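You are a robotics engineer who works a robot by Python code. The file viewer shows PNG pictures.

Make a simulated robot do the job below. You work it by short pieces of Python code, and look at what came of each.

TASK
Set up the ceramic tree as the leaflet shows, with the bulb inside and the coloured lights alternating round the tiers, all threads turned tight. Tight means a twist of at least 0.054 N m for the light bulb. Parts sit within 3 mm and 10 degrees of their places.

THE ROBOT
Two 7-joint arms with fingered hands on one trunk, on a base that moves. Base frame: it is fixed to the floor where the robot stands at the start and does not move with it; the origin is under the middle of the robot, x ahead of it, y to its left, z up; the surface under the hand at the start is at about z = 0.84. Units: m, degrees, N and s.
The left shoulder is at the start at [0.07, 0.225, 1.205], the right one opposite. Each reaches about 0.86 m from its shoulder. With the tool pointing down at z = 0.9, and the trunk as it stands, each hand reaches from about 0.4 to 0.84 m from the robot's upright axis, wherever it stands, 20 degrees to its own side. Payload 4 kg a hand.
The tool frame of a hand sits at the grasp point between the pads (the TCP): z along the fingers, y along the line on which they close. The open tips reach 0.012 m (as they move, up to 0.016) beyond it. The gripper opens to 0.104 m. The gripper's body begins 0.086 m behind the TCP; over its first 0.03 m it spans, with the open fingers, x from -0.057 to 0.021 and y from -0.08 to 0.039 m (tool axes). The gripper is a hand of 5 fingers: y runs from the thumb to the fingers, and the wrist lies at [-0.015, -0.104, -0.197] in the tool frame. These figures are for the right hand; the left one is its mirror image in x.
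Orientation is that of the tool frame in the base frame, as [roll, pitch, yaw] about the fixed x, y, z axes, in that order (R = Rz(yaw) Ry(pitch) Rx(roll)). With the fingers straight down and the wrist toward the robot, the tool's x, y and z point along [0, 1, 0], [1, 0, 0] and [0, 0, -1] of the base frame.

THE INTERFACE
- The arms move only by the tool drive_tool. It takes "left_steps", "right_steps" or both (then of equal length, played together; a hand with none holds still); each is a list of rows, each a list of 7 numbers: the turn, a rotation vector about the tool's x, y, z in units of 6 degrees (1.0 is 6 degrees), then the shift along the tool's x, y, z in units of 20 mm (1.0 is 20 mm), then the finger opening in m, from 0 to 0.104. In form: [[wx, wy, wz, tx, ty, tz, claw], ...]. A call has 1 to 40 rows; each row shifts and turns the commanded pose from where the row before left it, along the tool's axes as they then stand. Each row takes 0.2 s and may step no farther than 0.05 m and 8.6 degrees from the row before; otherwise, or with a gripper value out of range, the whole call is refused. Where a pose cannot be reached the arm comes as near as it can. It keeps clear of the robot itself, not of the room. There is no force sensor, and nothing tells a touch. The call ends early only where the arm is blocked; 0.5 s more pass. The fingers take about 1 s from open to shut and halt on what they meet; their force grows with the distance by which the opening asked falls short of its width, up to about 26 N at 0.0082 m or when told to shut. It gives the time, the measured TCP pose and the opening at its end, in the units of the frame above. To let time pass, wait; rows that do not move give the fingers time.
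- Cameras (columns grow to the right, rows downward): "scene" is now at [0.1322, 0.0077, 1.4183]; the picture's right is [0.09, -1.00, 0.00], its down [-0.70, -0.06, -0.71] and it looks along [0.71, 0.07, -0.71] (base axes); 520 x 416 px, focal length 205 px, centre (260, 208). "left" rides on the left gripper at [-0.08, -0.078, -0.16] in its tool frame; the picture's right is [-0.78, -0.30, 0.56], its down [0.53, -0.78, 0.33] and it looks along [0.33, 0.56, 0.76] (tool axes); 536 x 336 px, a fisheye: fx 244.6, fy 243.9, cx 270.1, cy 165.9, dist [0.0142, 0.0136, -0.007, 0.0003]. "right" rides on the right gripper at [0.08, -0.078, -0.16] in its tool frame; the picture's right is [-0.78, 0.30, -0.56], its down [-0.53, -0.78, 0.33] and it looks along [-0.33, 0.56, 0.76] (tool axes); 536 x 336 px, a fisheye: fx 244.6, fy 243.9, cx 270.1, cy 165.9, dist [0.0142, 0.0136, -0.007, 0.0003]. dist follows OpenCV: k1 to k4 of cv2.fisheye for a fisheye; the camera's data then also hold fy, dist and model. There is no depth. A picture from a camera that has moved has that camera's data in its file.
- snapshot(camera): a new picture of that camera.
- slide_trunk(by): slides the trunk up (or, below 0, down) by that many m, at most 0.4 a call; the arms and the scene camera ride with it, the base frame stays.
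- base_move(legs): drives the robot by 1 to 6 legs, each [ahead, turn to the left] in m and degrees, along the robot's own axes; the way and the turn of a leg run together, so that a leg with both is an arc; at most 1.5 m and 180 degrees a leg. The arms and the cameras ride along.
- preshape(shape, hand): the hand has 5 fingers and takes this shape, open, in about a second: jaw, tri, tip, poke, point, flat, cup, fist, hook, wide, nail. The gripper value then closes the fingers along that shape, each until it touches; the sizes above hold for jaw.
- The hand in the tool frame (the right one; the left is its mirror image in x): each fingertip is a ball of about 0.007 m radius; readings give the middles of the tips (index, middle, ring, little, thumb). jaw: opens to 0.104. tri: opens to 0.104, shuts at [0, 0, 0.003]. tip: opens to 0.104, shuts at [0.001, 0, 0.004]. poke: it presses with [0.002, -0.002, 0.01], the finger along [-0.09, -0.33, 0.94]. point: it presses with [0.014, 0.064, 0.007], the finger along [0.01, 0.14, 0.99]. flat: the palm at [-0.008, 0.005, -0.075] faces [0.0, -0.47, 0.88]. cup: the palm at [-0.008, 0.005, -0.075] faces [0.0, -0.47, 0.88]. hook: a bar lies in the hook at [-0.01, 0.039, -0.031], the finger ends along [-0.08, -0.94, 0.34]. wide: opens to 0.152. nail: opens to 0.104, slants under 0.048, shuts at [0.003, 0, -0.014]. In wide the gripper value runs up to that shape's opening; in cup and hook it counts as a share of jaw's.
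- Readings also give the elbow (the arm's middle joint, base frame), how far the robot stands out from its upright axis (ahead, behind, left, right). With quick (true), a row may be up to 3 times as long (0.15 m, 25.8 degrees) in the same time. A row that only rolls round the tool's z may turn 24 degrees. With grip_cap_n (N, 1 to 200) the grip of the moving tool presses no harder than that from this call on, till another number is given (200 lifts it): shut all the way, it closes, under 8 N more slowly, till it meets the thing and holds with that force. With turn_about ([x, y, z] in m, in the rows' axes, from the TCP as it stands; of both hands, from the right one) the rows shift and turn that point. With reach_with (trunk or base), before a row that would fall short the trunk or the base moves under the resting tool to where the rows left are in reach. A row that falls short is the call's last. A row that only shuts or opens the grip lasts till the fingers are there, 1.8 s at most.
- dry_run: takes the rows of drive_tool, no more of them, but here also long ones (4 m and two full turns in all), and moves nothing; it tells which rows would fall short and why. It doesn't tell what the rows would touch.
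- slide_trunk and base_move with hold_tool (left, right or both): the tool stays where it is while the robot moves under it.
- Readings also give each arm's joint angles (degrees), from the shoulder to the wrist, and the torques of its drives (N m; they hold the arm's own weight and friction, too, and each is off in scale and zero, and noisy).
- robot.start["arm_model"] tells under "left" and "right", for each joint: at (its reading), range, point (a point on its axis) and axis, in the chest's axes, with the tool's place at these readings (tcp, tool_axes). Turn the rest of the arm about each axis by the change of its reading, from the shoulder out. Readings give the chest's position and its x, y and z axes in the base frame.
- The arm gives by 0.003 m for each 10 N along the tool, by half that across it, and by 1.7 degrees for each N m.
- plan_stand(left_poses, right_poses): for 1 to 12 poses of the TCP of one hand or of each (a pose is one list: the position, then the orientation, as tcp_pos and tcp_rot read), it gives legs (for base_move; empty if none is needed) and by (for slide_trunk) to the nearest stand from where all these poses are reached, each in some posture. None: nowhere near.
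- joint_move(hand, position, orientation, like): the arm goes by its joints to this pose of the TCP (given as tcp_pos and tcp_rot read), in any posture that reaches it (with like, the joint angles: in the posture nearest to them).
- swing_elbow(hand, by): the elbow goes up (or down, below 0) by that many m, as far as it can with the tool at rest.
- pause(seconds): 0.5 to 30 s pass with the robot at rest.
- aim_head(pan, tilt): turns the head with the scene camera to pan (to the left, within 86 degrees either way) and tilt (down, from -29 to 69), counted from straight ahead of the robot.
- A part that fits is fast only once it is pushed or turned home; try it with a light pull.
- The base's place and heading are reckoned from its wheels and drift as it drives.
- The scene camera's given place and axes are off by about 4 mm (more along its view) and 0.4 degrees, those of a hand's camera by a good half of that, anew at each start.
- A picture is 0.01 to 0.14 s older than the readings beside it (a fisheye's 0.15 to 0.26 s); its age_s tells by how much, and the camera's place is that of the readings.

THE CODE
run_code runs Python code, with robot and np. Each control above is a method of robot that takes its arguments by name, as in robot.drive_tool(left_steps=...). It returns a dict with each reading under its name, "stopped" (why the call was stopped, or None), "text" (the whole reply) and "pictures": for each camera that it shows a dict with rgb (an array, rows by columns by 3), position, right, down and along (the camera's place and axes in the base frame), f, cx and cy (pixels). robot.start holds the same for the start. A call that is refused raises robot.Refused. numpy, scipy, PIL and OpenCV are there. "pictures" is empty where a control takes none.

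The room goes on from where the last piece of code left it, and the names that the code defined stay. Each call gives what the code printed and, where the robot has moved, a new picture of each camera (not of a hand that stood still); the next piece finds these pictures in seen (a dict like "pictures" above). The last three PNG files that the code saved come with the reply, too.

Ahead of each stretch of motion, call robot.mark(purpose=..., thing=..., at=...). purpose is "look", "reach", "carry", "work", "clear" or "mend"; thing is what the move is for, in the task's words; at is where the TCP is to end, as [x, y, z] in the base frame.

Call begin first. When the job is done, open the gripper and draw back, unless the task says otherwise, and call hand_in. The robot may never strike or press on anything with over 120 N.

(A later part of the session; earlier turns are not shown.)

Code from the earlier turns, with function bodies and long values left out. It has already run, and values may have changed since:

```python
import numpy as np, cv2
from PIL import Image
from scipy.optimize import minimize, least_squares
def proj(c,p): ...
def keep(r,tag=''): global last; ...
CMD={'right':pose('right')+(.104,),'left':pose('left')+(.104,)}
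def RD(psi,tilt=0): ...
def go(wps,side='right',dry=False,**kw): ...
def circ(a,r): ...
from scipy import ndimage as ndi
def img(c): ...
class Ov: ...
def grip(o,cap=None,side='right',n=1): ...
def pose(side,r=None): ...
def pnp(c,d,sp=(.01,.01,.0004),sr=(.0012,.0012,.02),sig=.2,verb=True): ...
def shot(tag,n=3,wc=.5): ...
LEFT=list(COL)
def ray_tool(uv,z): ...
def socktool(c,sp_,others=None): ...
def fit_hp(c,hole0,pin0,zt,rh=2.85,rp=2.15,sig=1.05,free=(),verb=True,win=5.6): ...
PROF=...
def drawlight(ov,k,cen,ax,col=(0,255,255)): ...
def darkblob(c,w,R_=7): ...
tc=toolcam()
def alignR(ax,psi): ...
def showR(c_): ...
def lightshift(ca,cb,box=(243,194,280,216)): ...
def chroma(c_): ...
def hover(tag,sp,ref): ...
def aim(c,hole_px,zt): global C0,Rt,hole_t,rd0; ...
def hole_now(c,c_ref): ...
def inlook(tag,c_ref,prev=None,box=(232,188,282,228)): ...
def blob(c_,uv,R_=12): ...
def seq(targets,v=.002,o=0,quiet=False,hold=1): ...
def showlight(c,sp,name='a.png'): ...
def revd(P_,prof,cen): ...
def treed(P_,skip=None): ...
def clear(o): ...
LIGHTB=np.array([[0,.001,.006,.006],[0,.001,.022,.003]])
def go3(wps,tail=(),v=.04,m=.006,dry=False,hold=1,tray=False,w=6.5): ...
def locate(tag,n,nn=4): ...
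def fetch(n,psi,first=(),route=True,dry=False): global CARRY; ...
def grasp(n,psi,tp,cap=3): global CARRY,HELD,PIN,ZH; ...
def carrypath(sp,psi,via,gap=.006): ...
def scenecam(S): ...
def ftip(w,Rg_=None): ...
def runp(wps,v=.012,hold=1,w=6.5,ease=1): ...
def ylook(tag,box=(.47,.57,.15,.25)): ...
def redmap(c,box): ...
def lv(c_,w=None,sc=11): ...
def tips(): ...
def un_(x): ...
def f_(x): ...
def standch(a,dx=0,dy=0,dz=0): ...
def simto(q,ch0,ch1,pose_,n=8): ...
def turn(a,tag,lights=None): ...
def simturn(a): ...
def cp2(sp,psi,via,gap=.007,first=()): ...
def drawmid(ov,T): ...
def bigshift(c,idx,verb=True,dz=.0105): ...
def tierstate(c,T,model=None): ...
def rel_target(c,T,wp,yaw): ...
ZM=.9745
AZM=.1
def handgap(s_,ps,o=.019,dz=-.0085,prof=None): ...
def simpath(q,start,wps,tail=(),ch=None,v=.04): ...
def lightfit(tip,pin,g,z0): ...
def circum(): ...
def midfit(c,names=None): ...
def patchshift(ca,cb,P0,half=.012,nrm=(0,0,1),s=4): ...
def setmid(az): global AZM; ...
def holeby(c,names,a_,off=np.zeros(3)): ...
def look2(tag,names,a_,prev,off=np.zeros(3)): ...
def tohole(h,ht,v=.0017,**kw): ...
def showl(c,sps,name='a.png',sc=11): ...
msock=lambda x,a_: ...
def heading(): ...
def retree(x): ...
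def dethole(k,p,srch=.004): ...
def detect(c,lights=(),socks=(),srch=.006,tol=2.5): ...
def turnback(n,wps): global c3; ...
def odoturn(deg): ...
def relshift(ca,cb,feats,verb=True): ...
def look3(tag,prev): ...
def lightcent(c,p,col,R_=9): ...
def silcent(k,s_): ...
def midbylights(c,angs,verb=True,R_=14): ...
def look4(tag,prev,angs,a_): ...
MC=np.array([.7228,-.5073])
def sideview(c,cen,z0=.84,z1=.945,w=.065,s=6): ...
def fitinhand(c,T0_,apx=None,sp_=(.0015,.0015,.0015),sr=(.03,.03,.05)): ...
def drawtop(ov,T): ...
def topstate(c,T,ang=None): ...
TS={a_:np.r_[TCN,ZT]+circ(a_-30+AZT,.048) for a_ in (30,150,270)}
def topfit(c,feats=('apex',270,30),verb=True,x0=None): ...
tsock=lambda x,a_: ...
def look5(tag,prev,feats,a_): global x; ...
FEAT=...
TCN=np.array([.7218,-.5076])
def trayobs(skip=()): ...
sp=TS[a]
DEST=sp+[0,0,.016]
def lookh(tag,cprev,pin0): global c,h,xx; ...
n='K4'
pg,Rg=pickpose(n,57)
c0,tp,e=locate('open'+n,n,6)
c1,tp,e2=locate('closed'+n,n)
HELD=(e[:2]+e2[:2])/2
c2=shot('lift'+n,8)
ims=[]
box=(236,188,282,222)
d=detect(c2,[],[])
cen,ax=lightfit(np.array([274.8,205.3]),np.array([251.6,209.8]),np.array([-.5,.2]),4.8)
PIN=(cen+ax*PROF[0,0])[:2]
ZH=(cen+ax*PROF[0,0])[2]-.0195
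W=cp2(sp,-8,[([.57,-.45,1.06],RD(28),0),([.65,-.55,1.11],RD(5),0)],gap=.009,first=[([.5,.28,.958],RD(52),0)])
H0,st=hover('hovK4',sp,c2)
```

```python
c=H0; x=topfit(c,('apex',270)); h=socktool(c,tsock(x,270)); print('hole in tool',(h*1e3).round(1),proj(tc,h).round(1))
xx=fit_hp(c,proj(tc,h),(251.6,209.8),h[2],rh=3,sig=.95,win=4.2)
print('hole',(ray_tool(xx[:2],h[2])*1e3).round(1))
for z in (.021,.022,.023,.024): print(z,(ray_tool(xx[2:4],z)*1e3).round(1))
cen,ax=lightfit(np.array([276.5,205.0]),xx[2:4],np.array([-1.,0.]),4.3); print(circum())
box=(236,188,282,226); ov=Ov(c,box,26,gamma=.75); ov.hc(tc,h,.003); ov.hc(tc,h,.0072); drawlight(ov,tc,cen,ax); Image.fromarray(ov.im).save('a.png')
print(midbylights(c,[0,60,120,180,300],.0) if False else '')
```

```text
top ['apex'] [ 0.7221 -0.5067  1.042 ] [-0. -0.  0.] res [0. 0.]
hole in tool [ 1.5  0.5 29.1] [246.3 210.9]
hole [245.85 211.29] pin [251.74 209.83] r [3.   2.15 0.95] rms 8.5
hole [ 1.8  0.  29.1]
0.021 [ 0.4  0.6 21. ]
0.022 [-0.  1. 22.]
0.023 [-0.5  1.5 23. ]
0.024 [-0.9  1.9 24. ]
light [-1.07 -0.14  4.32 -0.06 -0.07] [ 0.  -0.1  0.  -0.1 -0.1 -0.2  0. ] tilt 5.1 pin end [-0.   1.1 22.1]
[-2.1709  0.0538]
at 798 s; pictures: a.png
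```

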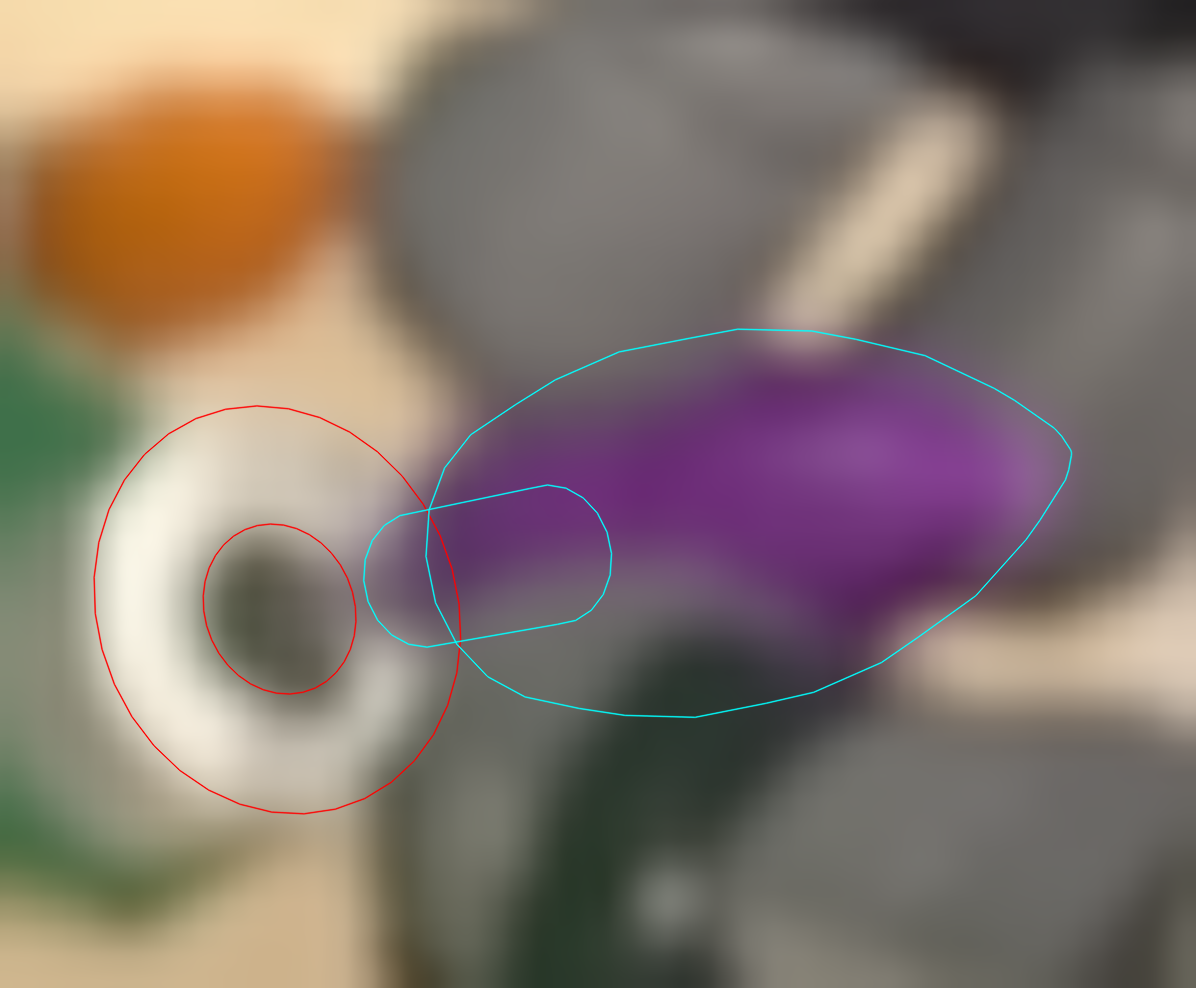

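```python
hh=ray_tool(xx[:2],h[2]); off=hh-h; rd0=dict(last); robot.mark(purpose='carry',thing='purple light',at=[float(v) for v in pose('right')[0]-[0,0,.014]])
tohole(hh,(.0001,.001,.0252))
c,h=look5('k4a',H0,('apex',),270)
xx=fit_hp(c,proj(tc,h),(251.7,209.8),h[2],rh=3,sig=.95,win=4.2); print('hole',(ray_tool(xx[:2],h[2])*1e3).round(1))
```

```text
t 799.3  err [ 1.4 -0.6 -1.2]
top ['apex'] [ 0.7224 -0.5056  1.042 ] [0. 0. 0.] res [0. 0.]
   hole in tool [ 0.5  1.3 27.2] px [248.5 210.3] F [-1.  -0.6  0.3] open 0.0052 [-0.8  0.7]
hole [248.24 210.29] pin [253.19 208.96] r [3.   2.15 0.95] rms 13.7
hole [ 0.7  1.2 27.2]
at 799 s; pictures: scene, right, a.png
```

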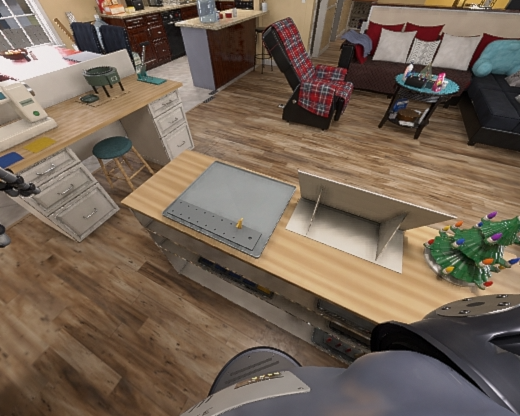

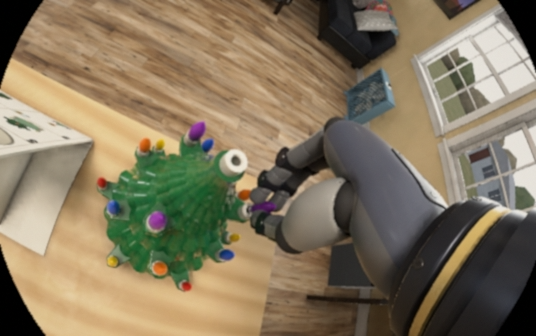

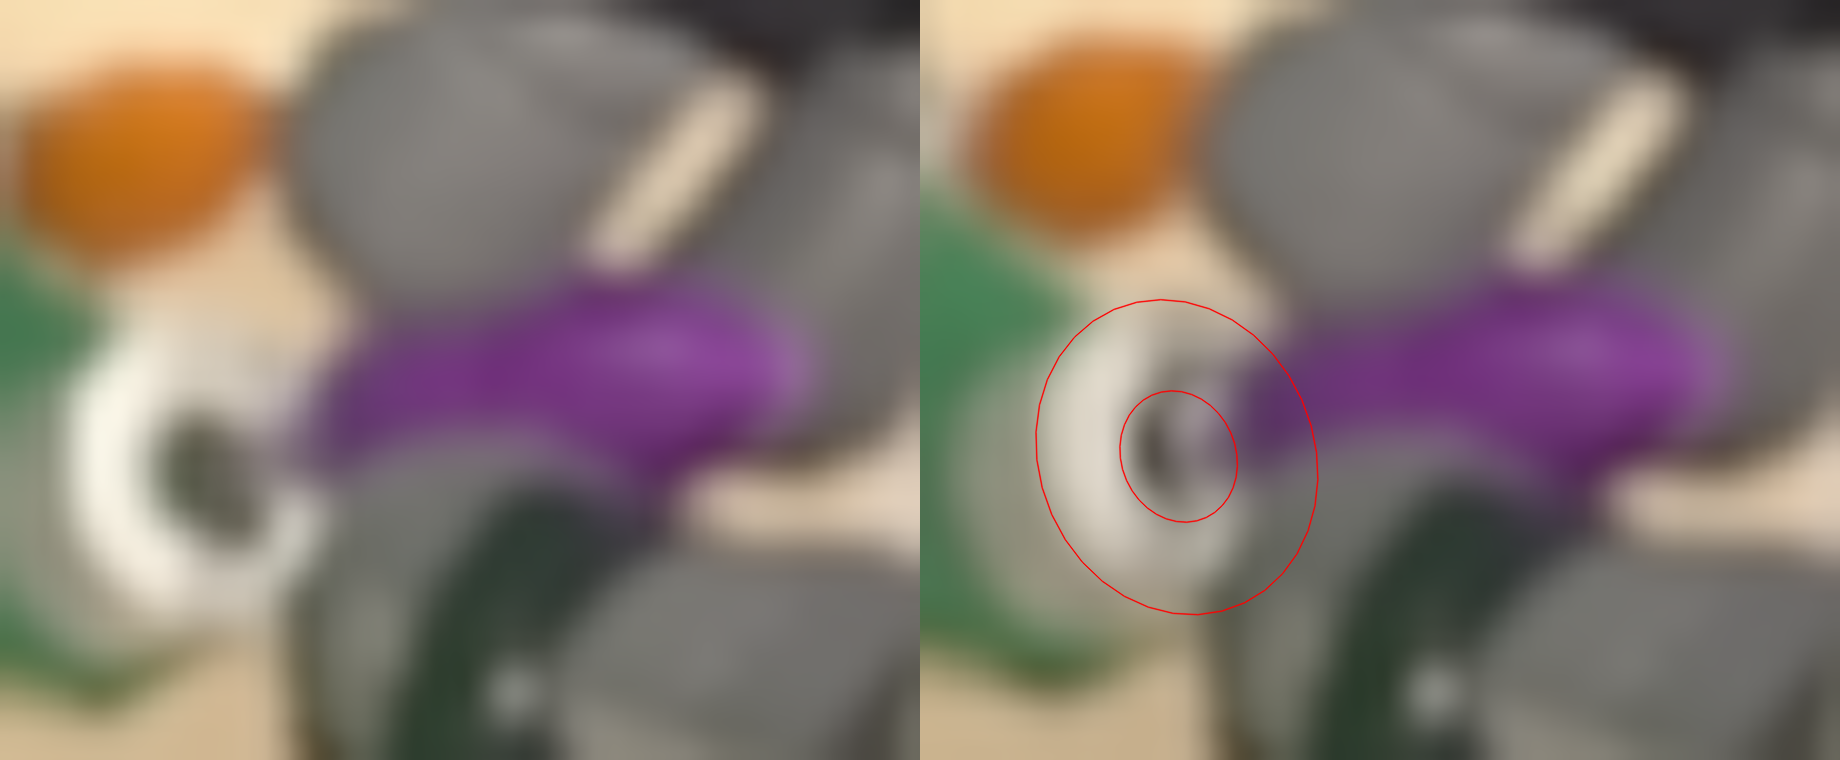

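```python
cprev=c
tohole(h,(.0003,.0011,.0237))
c,h=look5('k4b',cprev,('apex',),270)
```

```text
t 800.2  err [ 2.3 -0.2 -1. ]
top ['apex'] [ 0.7224 -0.5065  1.042 ] [-0.  0.  0.] res [0. 0.]
   hole in tool [-0.5  0.4 22.6] px [251.6 210.8] F [-0.   0.1  0.1] open 0.0046 [-1.1 -0.1]
at 800 s; pictures: scene, right, a.png
```

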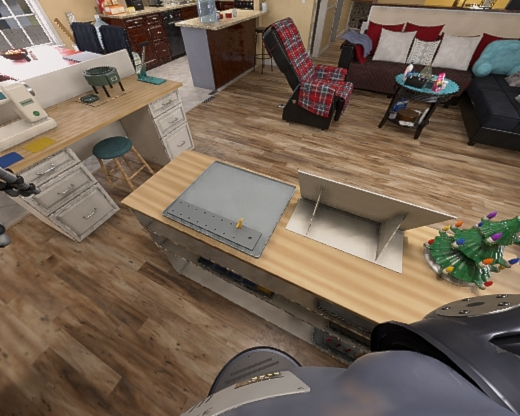

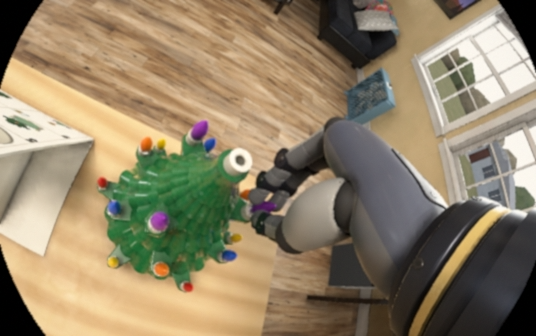

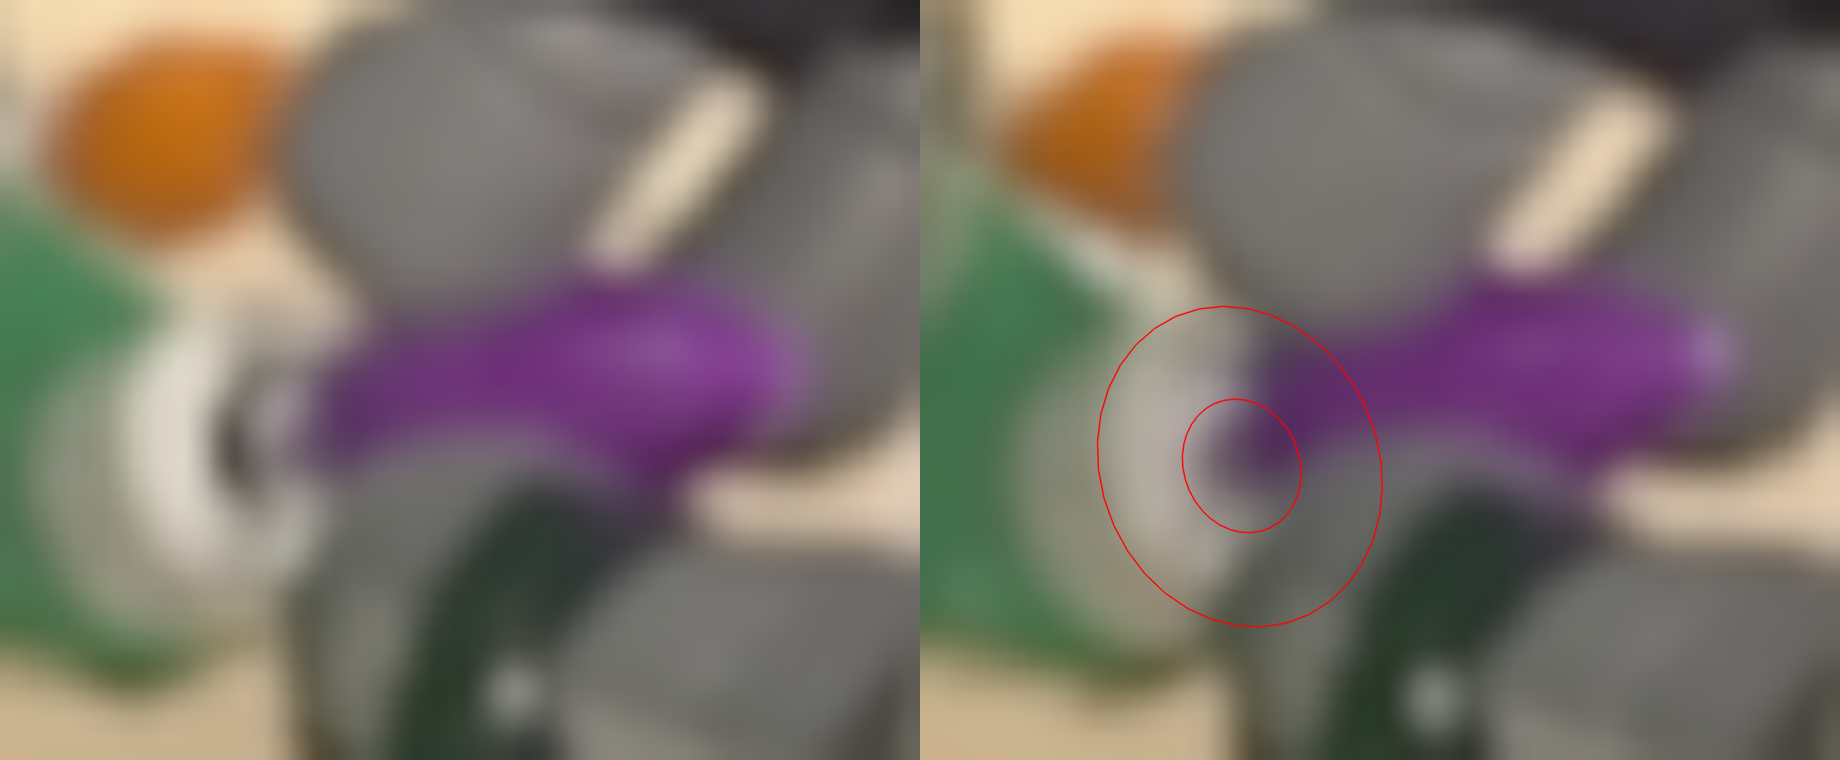

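```python
FM=[(np.r_[MC,ZM+.009]+circ(a_+AZM,np.linalg.norm(FEAT[2][0][:2]-MC)),.013) for a_ in (180,240,120,60)]
FT=[(np.r_[TCN,1.107],.008),(TS[150]+[0,0,.011],.011),(TS[30]+[0,0,.011],.011)]
def tipcheck(ca,cb):
    s=relshift(ca,cb,FM)*1e3
    for P0,hf in FT:
        d,cc=patchshift(ca,cb,P0,hf); v=(P0-cb['position']); v=v[:2]/-v[2]; print('   top feat',(d-s[:2]-v*s[2]).round(2),cc)
tipcheck(H0,cprev); tipcheck(H0,c)
```

```text
scene shift [-0.58  1.21  0.75] res [-0.2  0.5 -0.8  0.2  0.5 -0.   0.4 -0.7]
   top feat [0.37 0.11] 0.99
   top feat [-0.16 -0.16] 0.974
   top feat [-0.55  0.8 ] 0.97
   scene shift [0.06 0.23 0.13] res [-0.2  0.4 -0.6  0.1  0.5 -0.   0.3 -0.5]
   top feat [0.13 0.1 ] 0.994
   top feat [-0.24 -0.07] 0.983
   top feat [-0.92  0.55] 0.933
at 800 s; pictures: none, as the robot has not moved
```

```python
cprev=c
tohole(h,(-.0002,.0008,.0192))
c,h=look5('k4c',cprev,('apex',),270); tipcheck(H0,c)
```

```text
t 801.1  err [ 2.6 -0.6 -0.4]
top ['apex'] [ 0.724  -0.5068  1.042 ] [ 0. -0.  0.] res [0. 0.]
   hole in tool [ 0.5  1.5 20.7] px [252.2 208.8] F [ 0.  -0.2 -0.6] open 0.0046 [-1.1 -0.1]
   scene shift [ 0.62 -0.28  1.03] res [-0.1  0.4 -0.8  0.3  0.6  0.1  0.4 -0.8]
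   top feat [0.59 0.61] 0.977
   top feat [0.75 1.43] 0.981
   top feat [0.15 0.1 ] 0.824
at 801 s; pictures: scene, right, a.png
```

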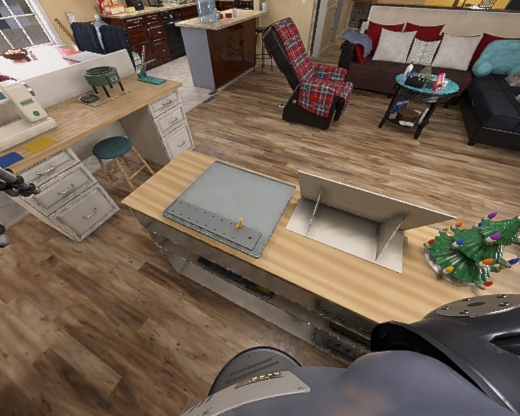

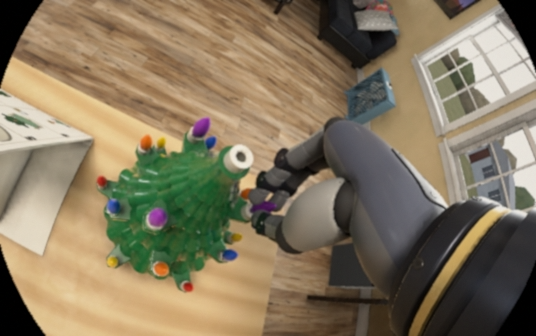

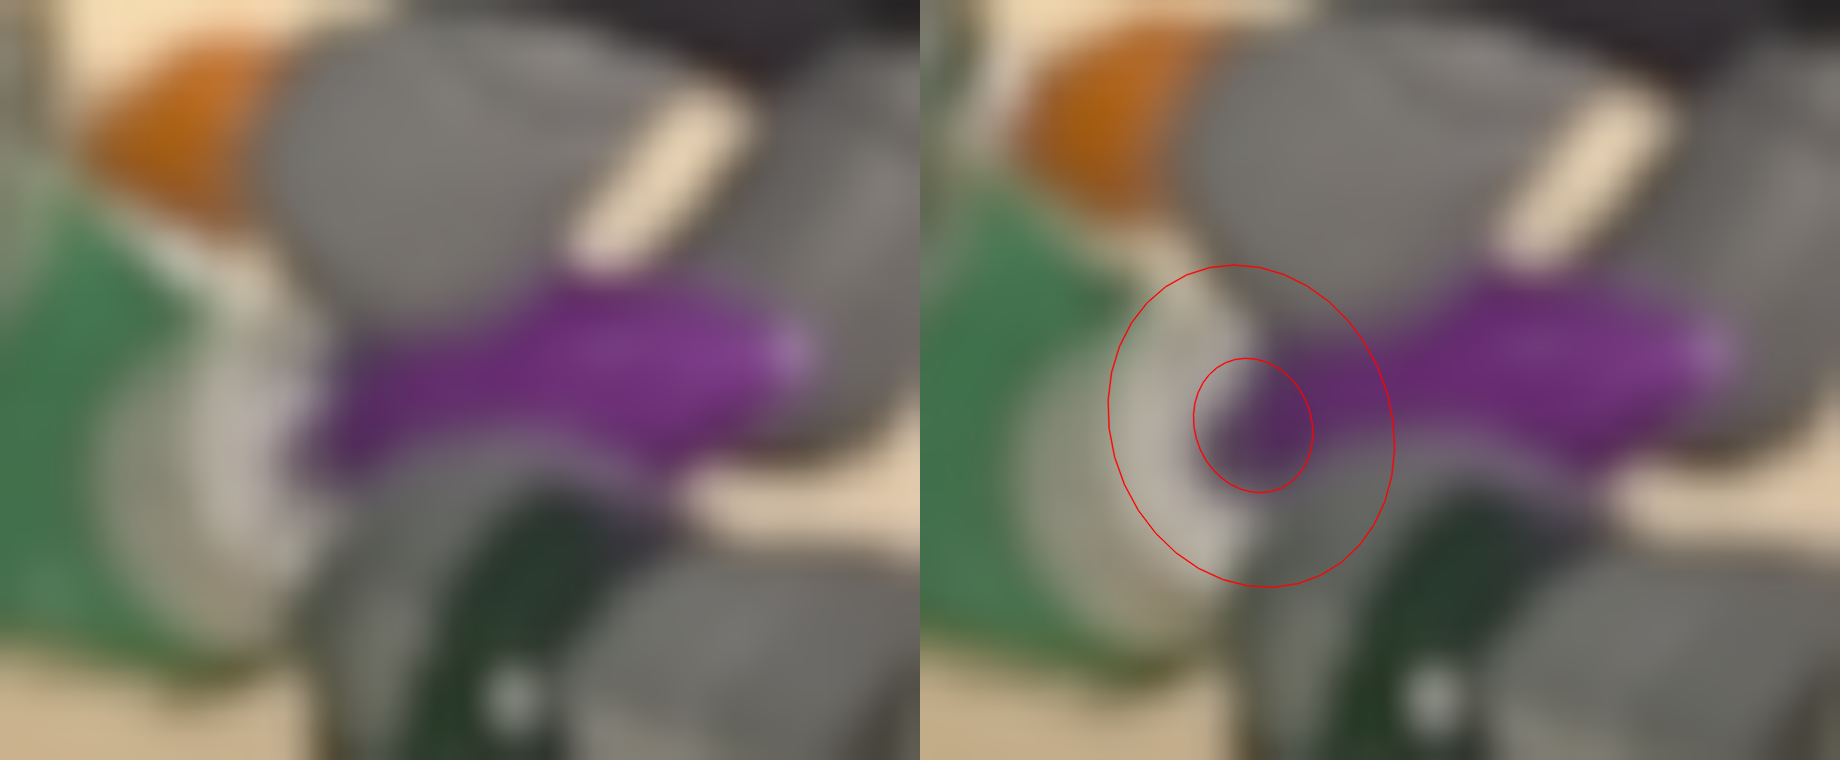

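```python
hole_t=hh.copy(); FEAT=FM
w=H0['tool'][0]+H0['tool'][1]@hole_t+relshift(H0,c,FEAT); h=c['tool'][1].T@(w-c['tool'][0]); print(h*1e3)
for z in (.022,.023,.024): print((ray_tool((250.4,209.2),z)*1e3).round(1))
lightfit(np.array([276.5,204.8]),np.array([250.4,209.2]),np.array([-1.,0.]),4.6)
cprev=c
tohole(h,(.0011,.0013,.0245),v=.0015)
c,h=look3('k4d',cprev); tipcheck(H0,c); x=topfit(c,('apex',)); h5=socktool(c,tsock(x,270))+off; print(h5*1e3,proj(tc,h5))
```

```text
scene shift [ 0.62 -0.28  1.03] res [-0.1  0.4 -0.8  0.3  0.6  0.1  0.4 -0.8]
[ 0.106   0.3377 19.6815]
[ 1.4  0.9 22. ]
[ 0.9  1.3 23. ]
[ 0.5  1.8 24. ]
light [-0.64  0.06  4.76 -0.1  -0.06] [0.1 0.  0.1 0.  0.3 0.  0.2] tilt 6.6 pin end [ 1.1  1.1 22.4]
t 802.2  err [ 2.2 -0.7 -1.1]
   scene shift [0.14 0.09 1.55] res [-0.   0.5 -0.8  0.3  0.5 -0.1  0.3 -0.6]
   hole in tool [ 1.1  1.3 22.9] px [250.3 209.2] F [-0.5  0.1 -0.3] open 0.0042 [-1.   0.4]
   scene shift [0.14 0.09 1.55] res [-0.   0.5 -0.8  0.3  0.5 -0.1  0.3 -0.6]
   top feat [0.58 0.38] 0.951
   top feat [0.72 1.46] 0.969
   top feat [ 0.08 -0.21] 0.871
top ['apex'] [ 0.7238 -0.5069  1.042 ] [-0. -0.  0.] res [0. 0.]
[ 1.1316  2.8204 24.4498] [249.9777 207.9735]
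at 802 s; pictures: scene, right, a.png
```

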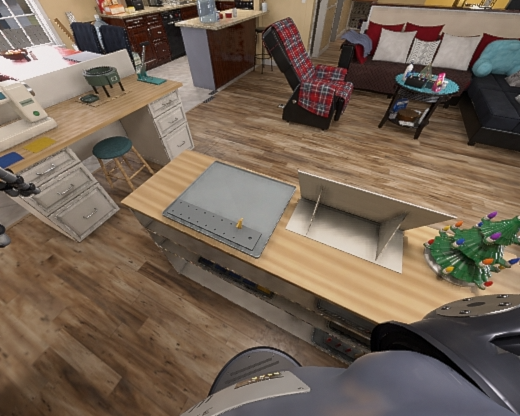

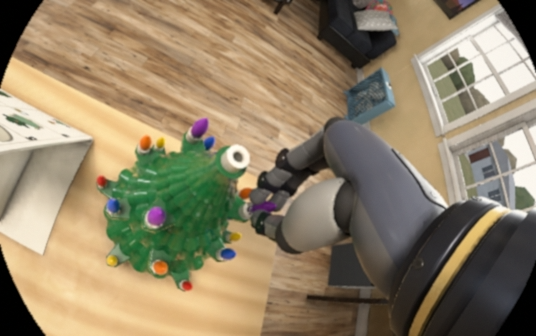

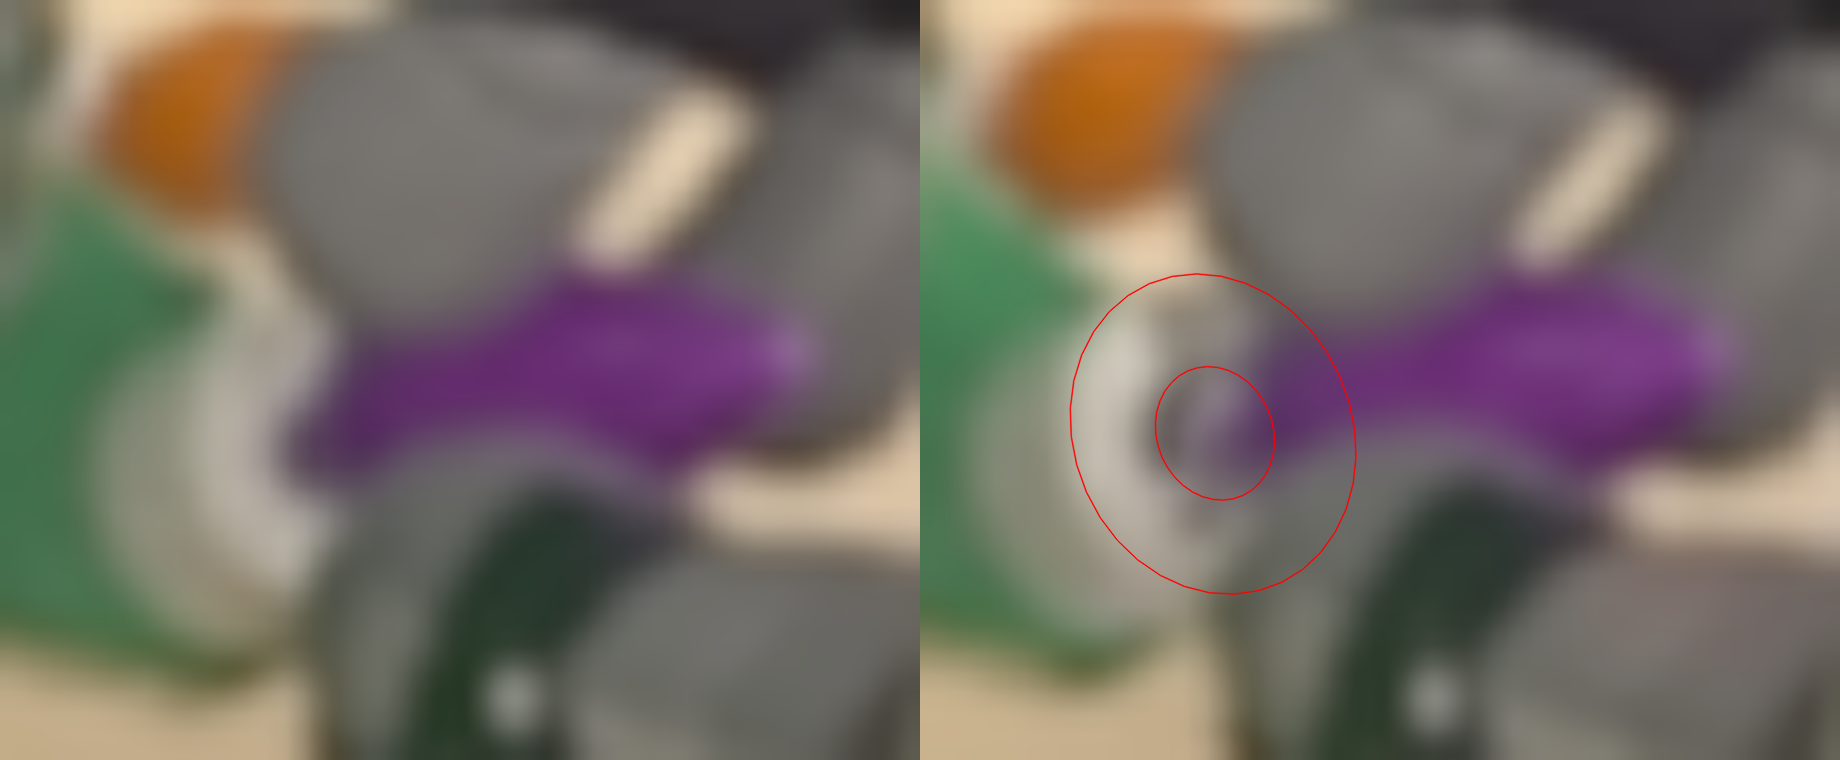

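```python
hq=ray_tool((249.6,209.6),.024); pq=ray_tool((251.1,209.3),.0225); print(hq*1e3,pq*1e3)
cref=c; cprev=c
tohole(hq,(pq[0]+.0001,pq[1],.0198),v=.0014)
c,h=look3('k4e',cprev); tipcheck(cref,c)
```

```text
[ 1.0947  1.0618 24.    ] [ 0.5     1.3709 22.5   ]
t 803.3  err [ 2.2 -0.1 -0.8]
   scene shift [-0.25  0.62  0.31] res [-0.2  0.4 -0.7  0.1  0.6  0.   0.3 -0.6]
   hole in tool [ 0.2  1.6 20.9] px [252.3 208.9] F [ 0.2 -0.1 -0.9] open 0.0042 [-1.   0.4]
   scene shift [-0.4   0.6  -1.12] res [-0.2  0.1  0.  -0.1  0.1  0.   0.1  0. ]
   top feat [-0.13  0.36] 0.993
   top feat [0.58 0.77] 0.983
   top feat [-0.25 -0.41] 0.954
at 803 s; pictures: scene, right, a.png
```

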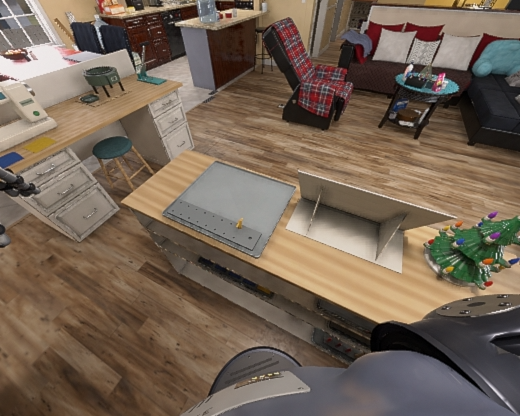

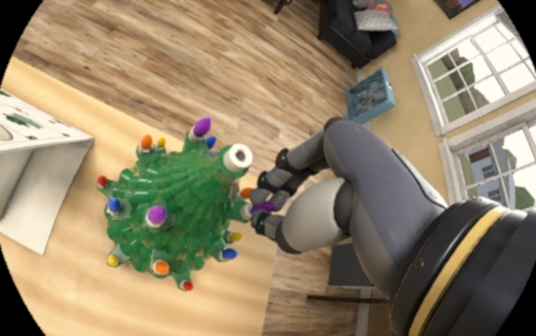

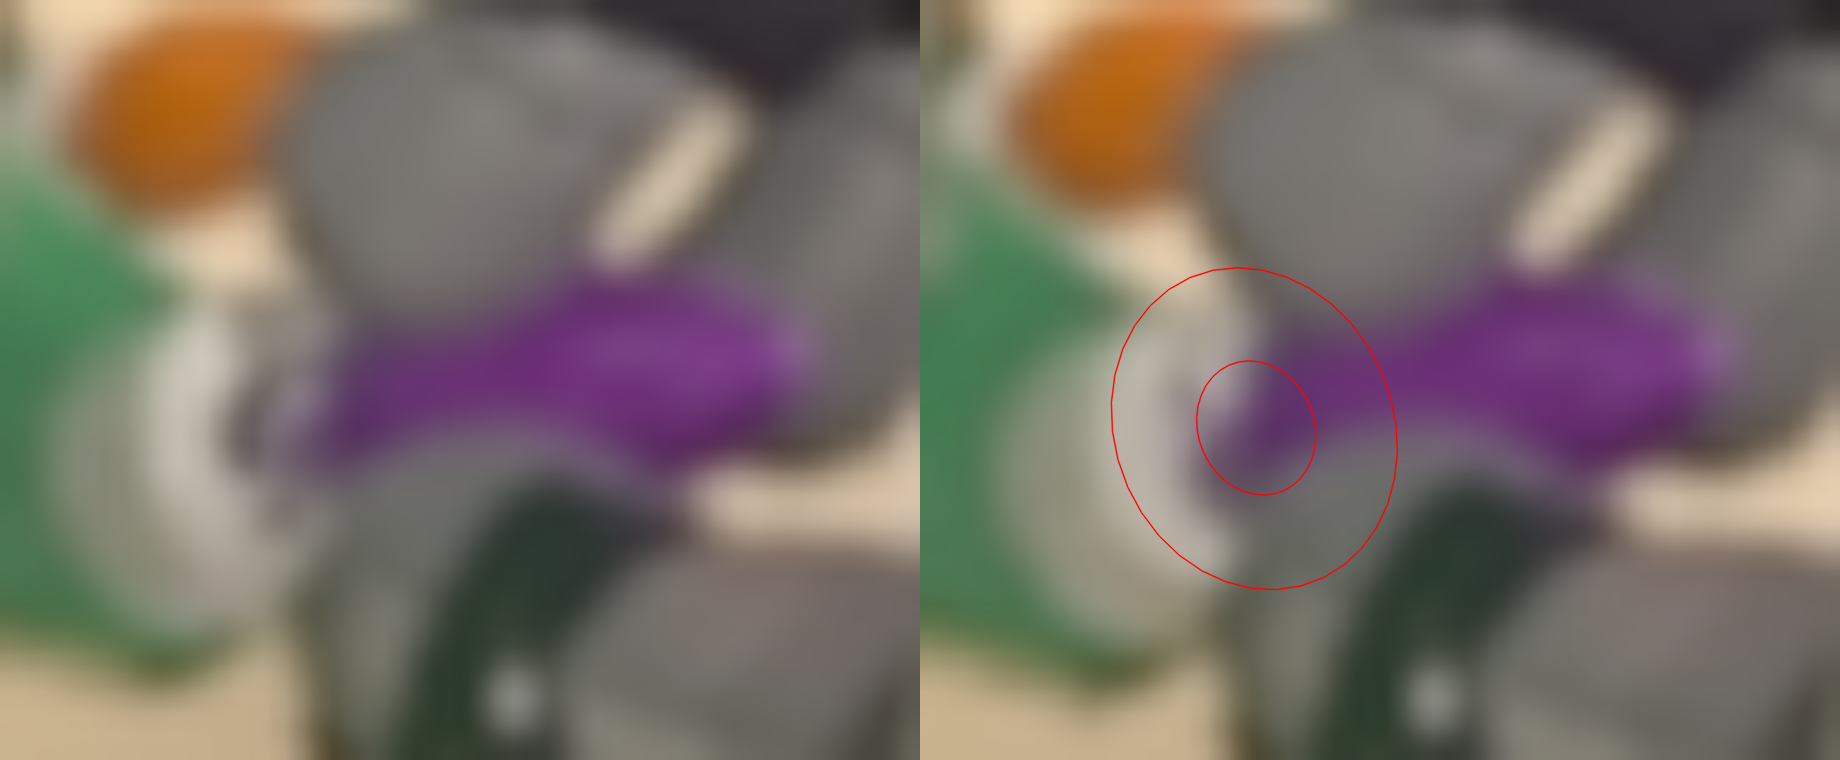

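```python
def sockshift(ca,cb,cen,guess,s=6):
    x0,y0=int(cen[0])-22,int(cen[1])-20
    f=lambda c_:cv2.resize(img(c_)[y0:y0+44,x0:x0+44].astype(np.float32),None,fx=s,fy=s,interpolation=cv2.INTER_CUBIC)
    A_,B_=f(ca),f(cb); yy,xx_=np.mgrid[:44*s,:44*s]; U=np.stack([(xx_+.5)/s-.5+x0-cen[0],(yy+.5)/s-.5+y0-cen[1]],-1)
    r=np.linalg.norm(U-[-2,1.5],axis=-1); m=(r<12)&(U[...,0]<-4)&(U[...,1]>-5)
    P_=U[m]; a=A_[m]; a=a[:,2]-.5*a[:,1]
    def res(x):
        q=((P_*(1+x[2])+cen+x[:2]-[x0,y0])+.5)*s-.5; b=np.stack([ndi.map_coordinates(B_[...,i],[q[:,1],q[:,0]],order=1) for i in range(3)],1); b=b[:,2]-.5*b[:,1]
        M=np.c_[b,np.ones(len(b)),P_,b[:,None]*P_/10]; return np.r_[M@np.linalg.lstsq(M,a,rcond=None)[0]-a,(x[2]-.025)*8000]
    sl=least_squares(res,np.r_[np.array(guess)-cen,.025],diff_step=None,jac=lambda y:np.stack([(res(y+e*d)-res(y-e*d))/(2*d) for e,d in zip(np.eye(3),(.1,.1,.005))],1))
    return (cen+sl.x[:2]).round(2),sl.x[2].round(3),sl.fun.std().round(1)
cen0=np.array([245.85,211.29])
print(sockshift(H0,cref,cen0,(249.6,209.6)),sockshift(H0,c,cen0,(250.3,210.8)))
bx=(236,196,266,224)
def enh(c_,lo,hi):
    I=img(c_)[bx[1]:bx[3],bx[0]:bx[2]].astype(np.float32); g=cv2.GaussianBlur(I,(0,0),1.0); I=I+1.2*(I-g)
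    return np.clip((cv2.resize(I,None,fx=22,fy=22,interpolation=cv2.INTER_CUBIC)-lo)/(hi-lo)*255,0,255).astype(np.uint8)
Image.fromarray(np.vstack([np.hstack([enh(c2,20,130),enh(H0,20,240)]),np.hstack([enh(cref,20,190),enh(c,20,180)])])).save('a.png')
```

```text
(array([249.85, 209.66]), np.float64(0.029), np.float64(3.8)) (array([251.35, 210.01]), np.float64(0.029), np.float64(3.9))
at 803 s; pictures: a.png
```

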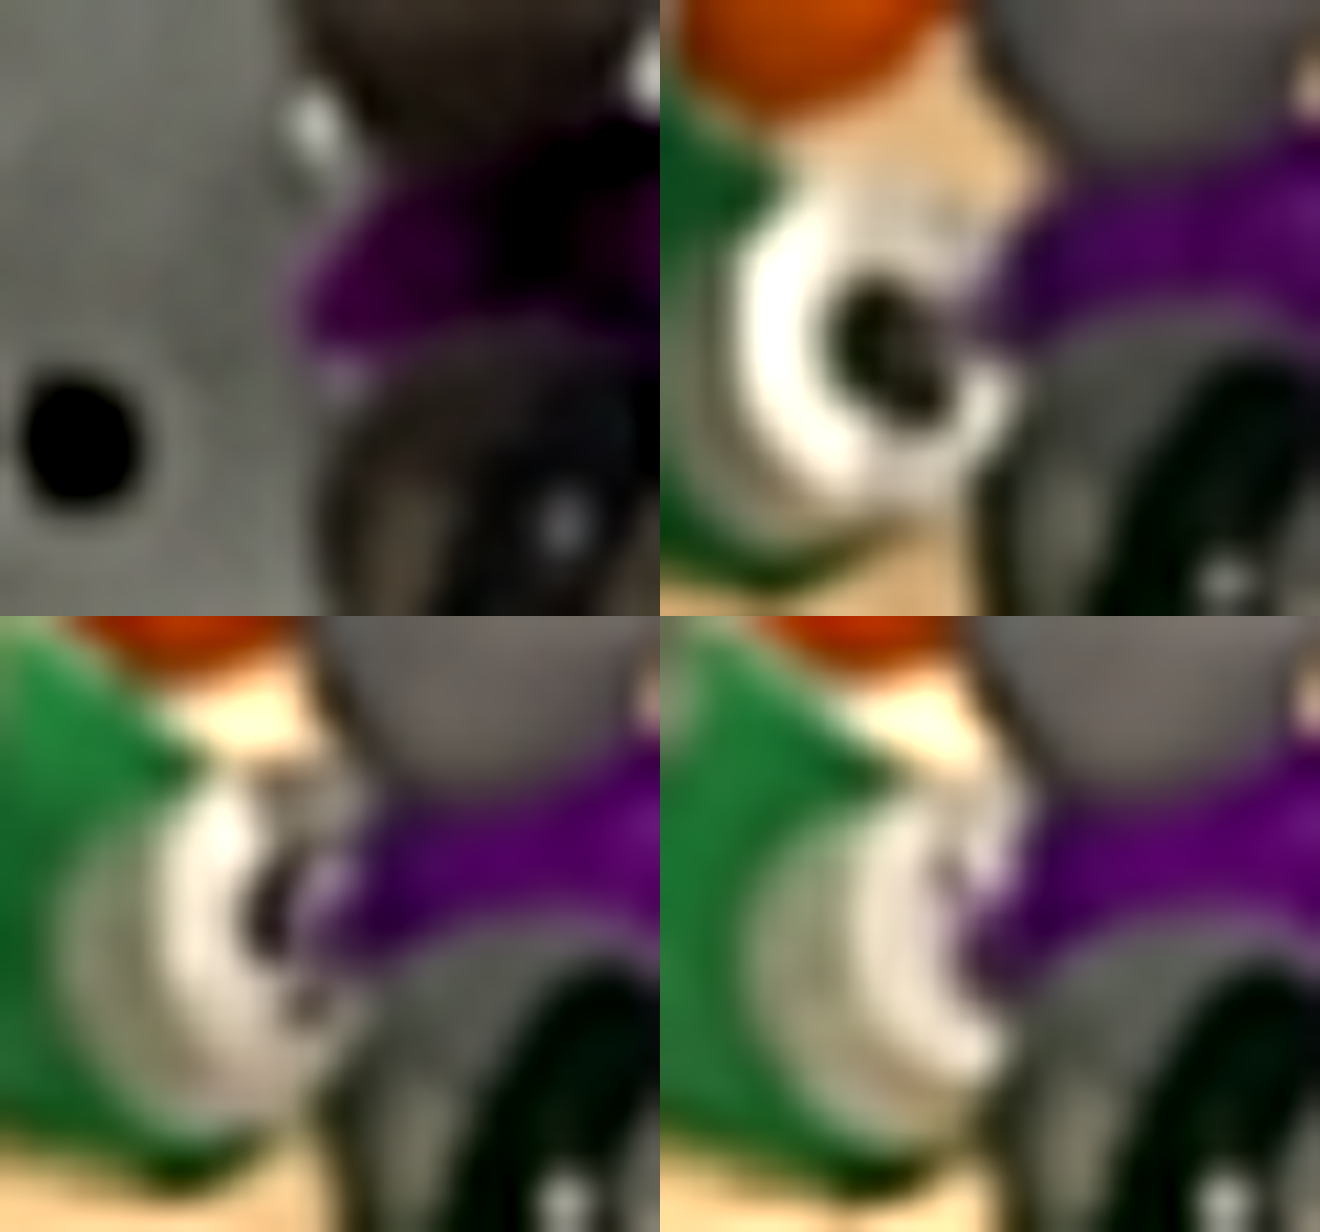

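```python
cprev=c
tohole(h,(h[0]-.0002,h[1]-.0005,h[2]-.0033),v=.0014)
c,h=look3('k4f',cprev); tipcheck(cref,c); print(sockshift(H0,c,cen0,(253,209.8)))
```

```text
t 804.4  err [ 1.3 -0.5  0.4]
   scene shift [-0.69 -0.04  1.15] res [-0.2  0.6 -0.7  0.1  0.7 -0.   0.2 -0.7]
   hole in tool [-0.1  1.5 17.3] px [254.7 208.4] F [-0.5 -0.1 -0.3] open 0.0042 [-1.   0.4]
   scene shift [-0.84 -0.1  -0.39] res [-0.2  0.2 -0.  -0.1  0.2 -0.   0.  -0.1]
   top feat [0.19 0.41] 0.992
   top feat [0.92 1.25] 0.982
   top feat [-0.13 -0.86] 0.914
(array([253.31, 209.73]), np.float64(0.029), np.float64(3.2))
at 804 s; pictures: scene, a.png
```

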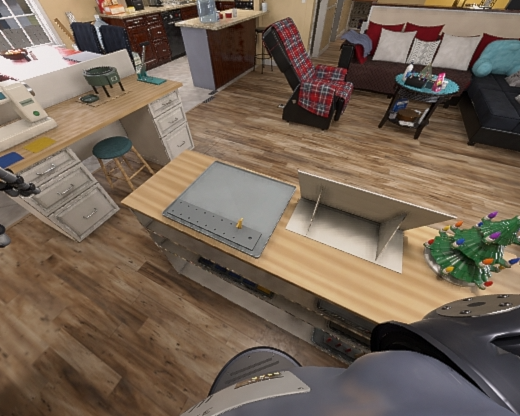

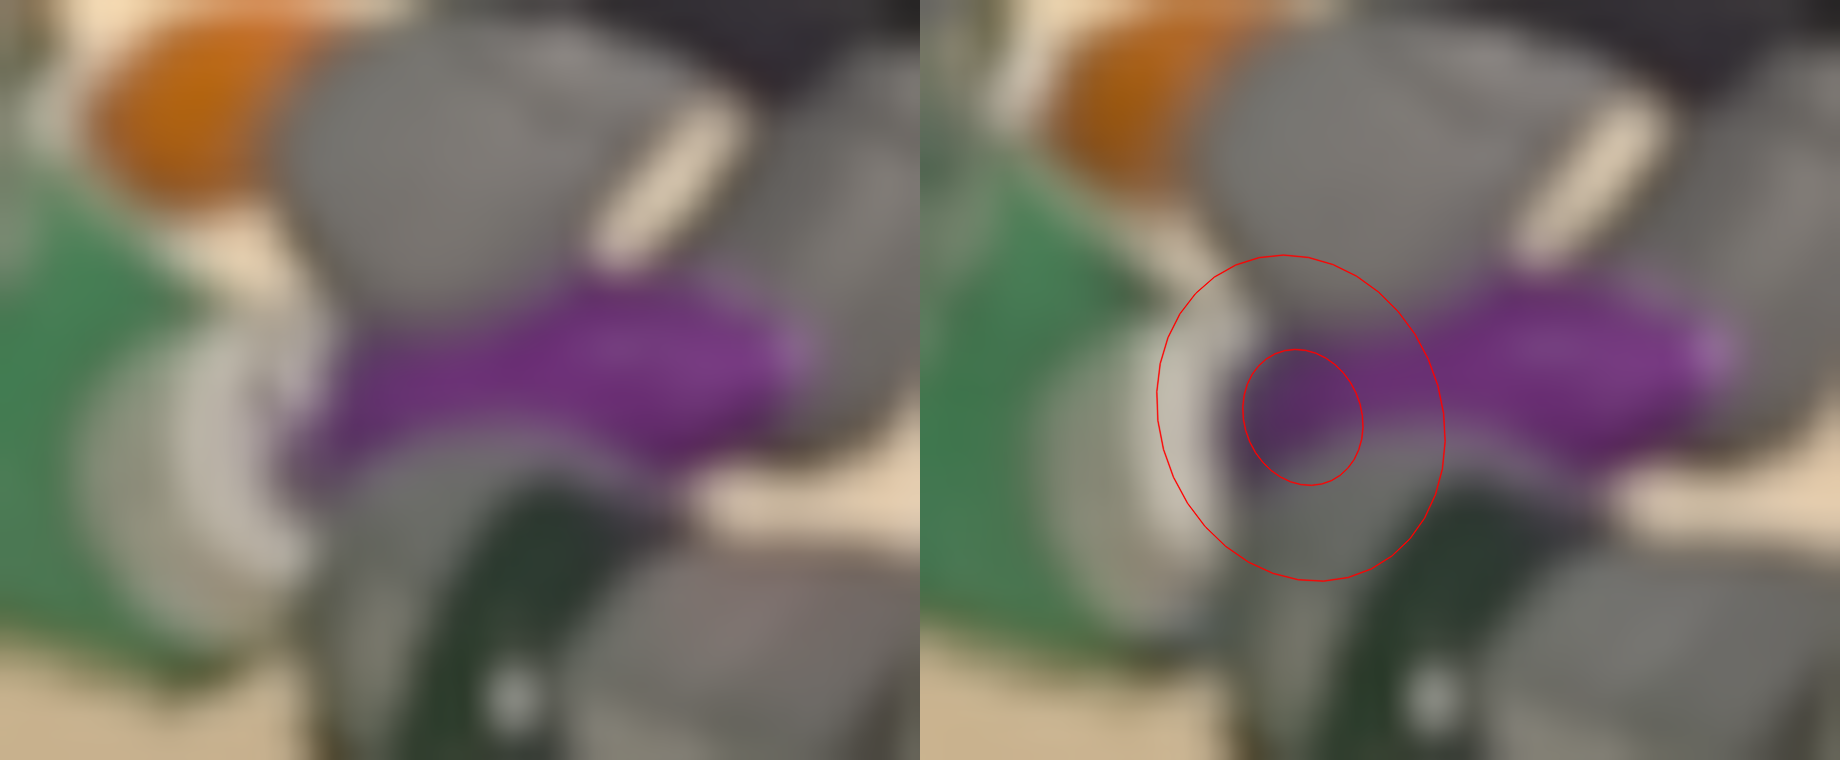

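```python
print(ray_tool((253.3,209.7),.0173)*1e3); cprev=c
tohole(h,(.0005,-.0001,.0146),v=.0012)
c,h=look3('k4g',cprev); tipcheck(cref,c); tipcheck(H0,c); print(sockshift(H0,c,cen0,(255,209.5)))
```

```text
[ 0.6825 -0.2619 17.3   ]
t 805.3  err [ 0.5 -0.1 -1.3]
   scene shift [-0.61  0.02 -0.36] res [-0.3  0.4 -0.8  0.1  0.6  0.1  0.4 -0.6]
   hole in tool [ 0.3  0.5 14.9] px [255.4 208.6] F [-0.3  0.2 -0.6] open 0.0042 [-1.5 -0. ]
   scene shift [-0.78 -0.01 -1.77] res [-0.2  0.1 -0.  -0.2  0.1  0.1  0.1 -0. ]
   top feat [0.23 0.15] 0.97
   top feat [0.77 0.6 ] 0.982
   top feat [-0.   -0.83] 0.891
   scene shift [-0.61  0.02 -0.36] res [-0.3  0.4 -0.8  0.1  0.6  0.1  0.4 -0.6]
   top feat [0.86 0.54] 0.983
   top feat [1.45 2.17] 0.986
   top feat [ 1.69 -0.97] 0.788
(array([254.55, 209.54]), np.float64(0.026), np.float64(4.6))
at 805 s; pictures: scene, a.png
```

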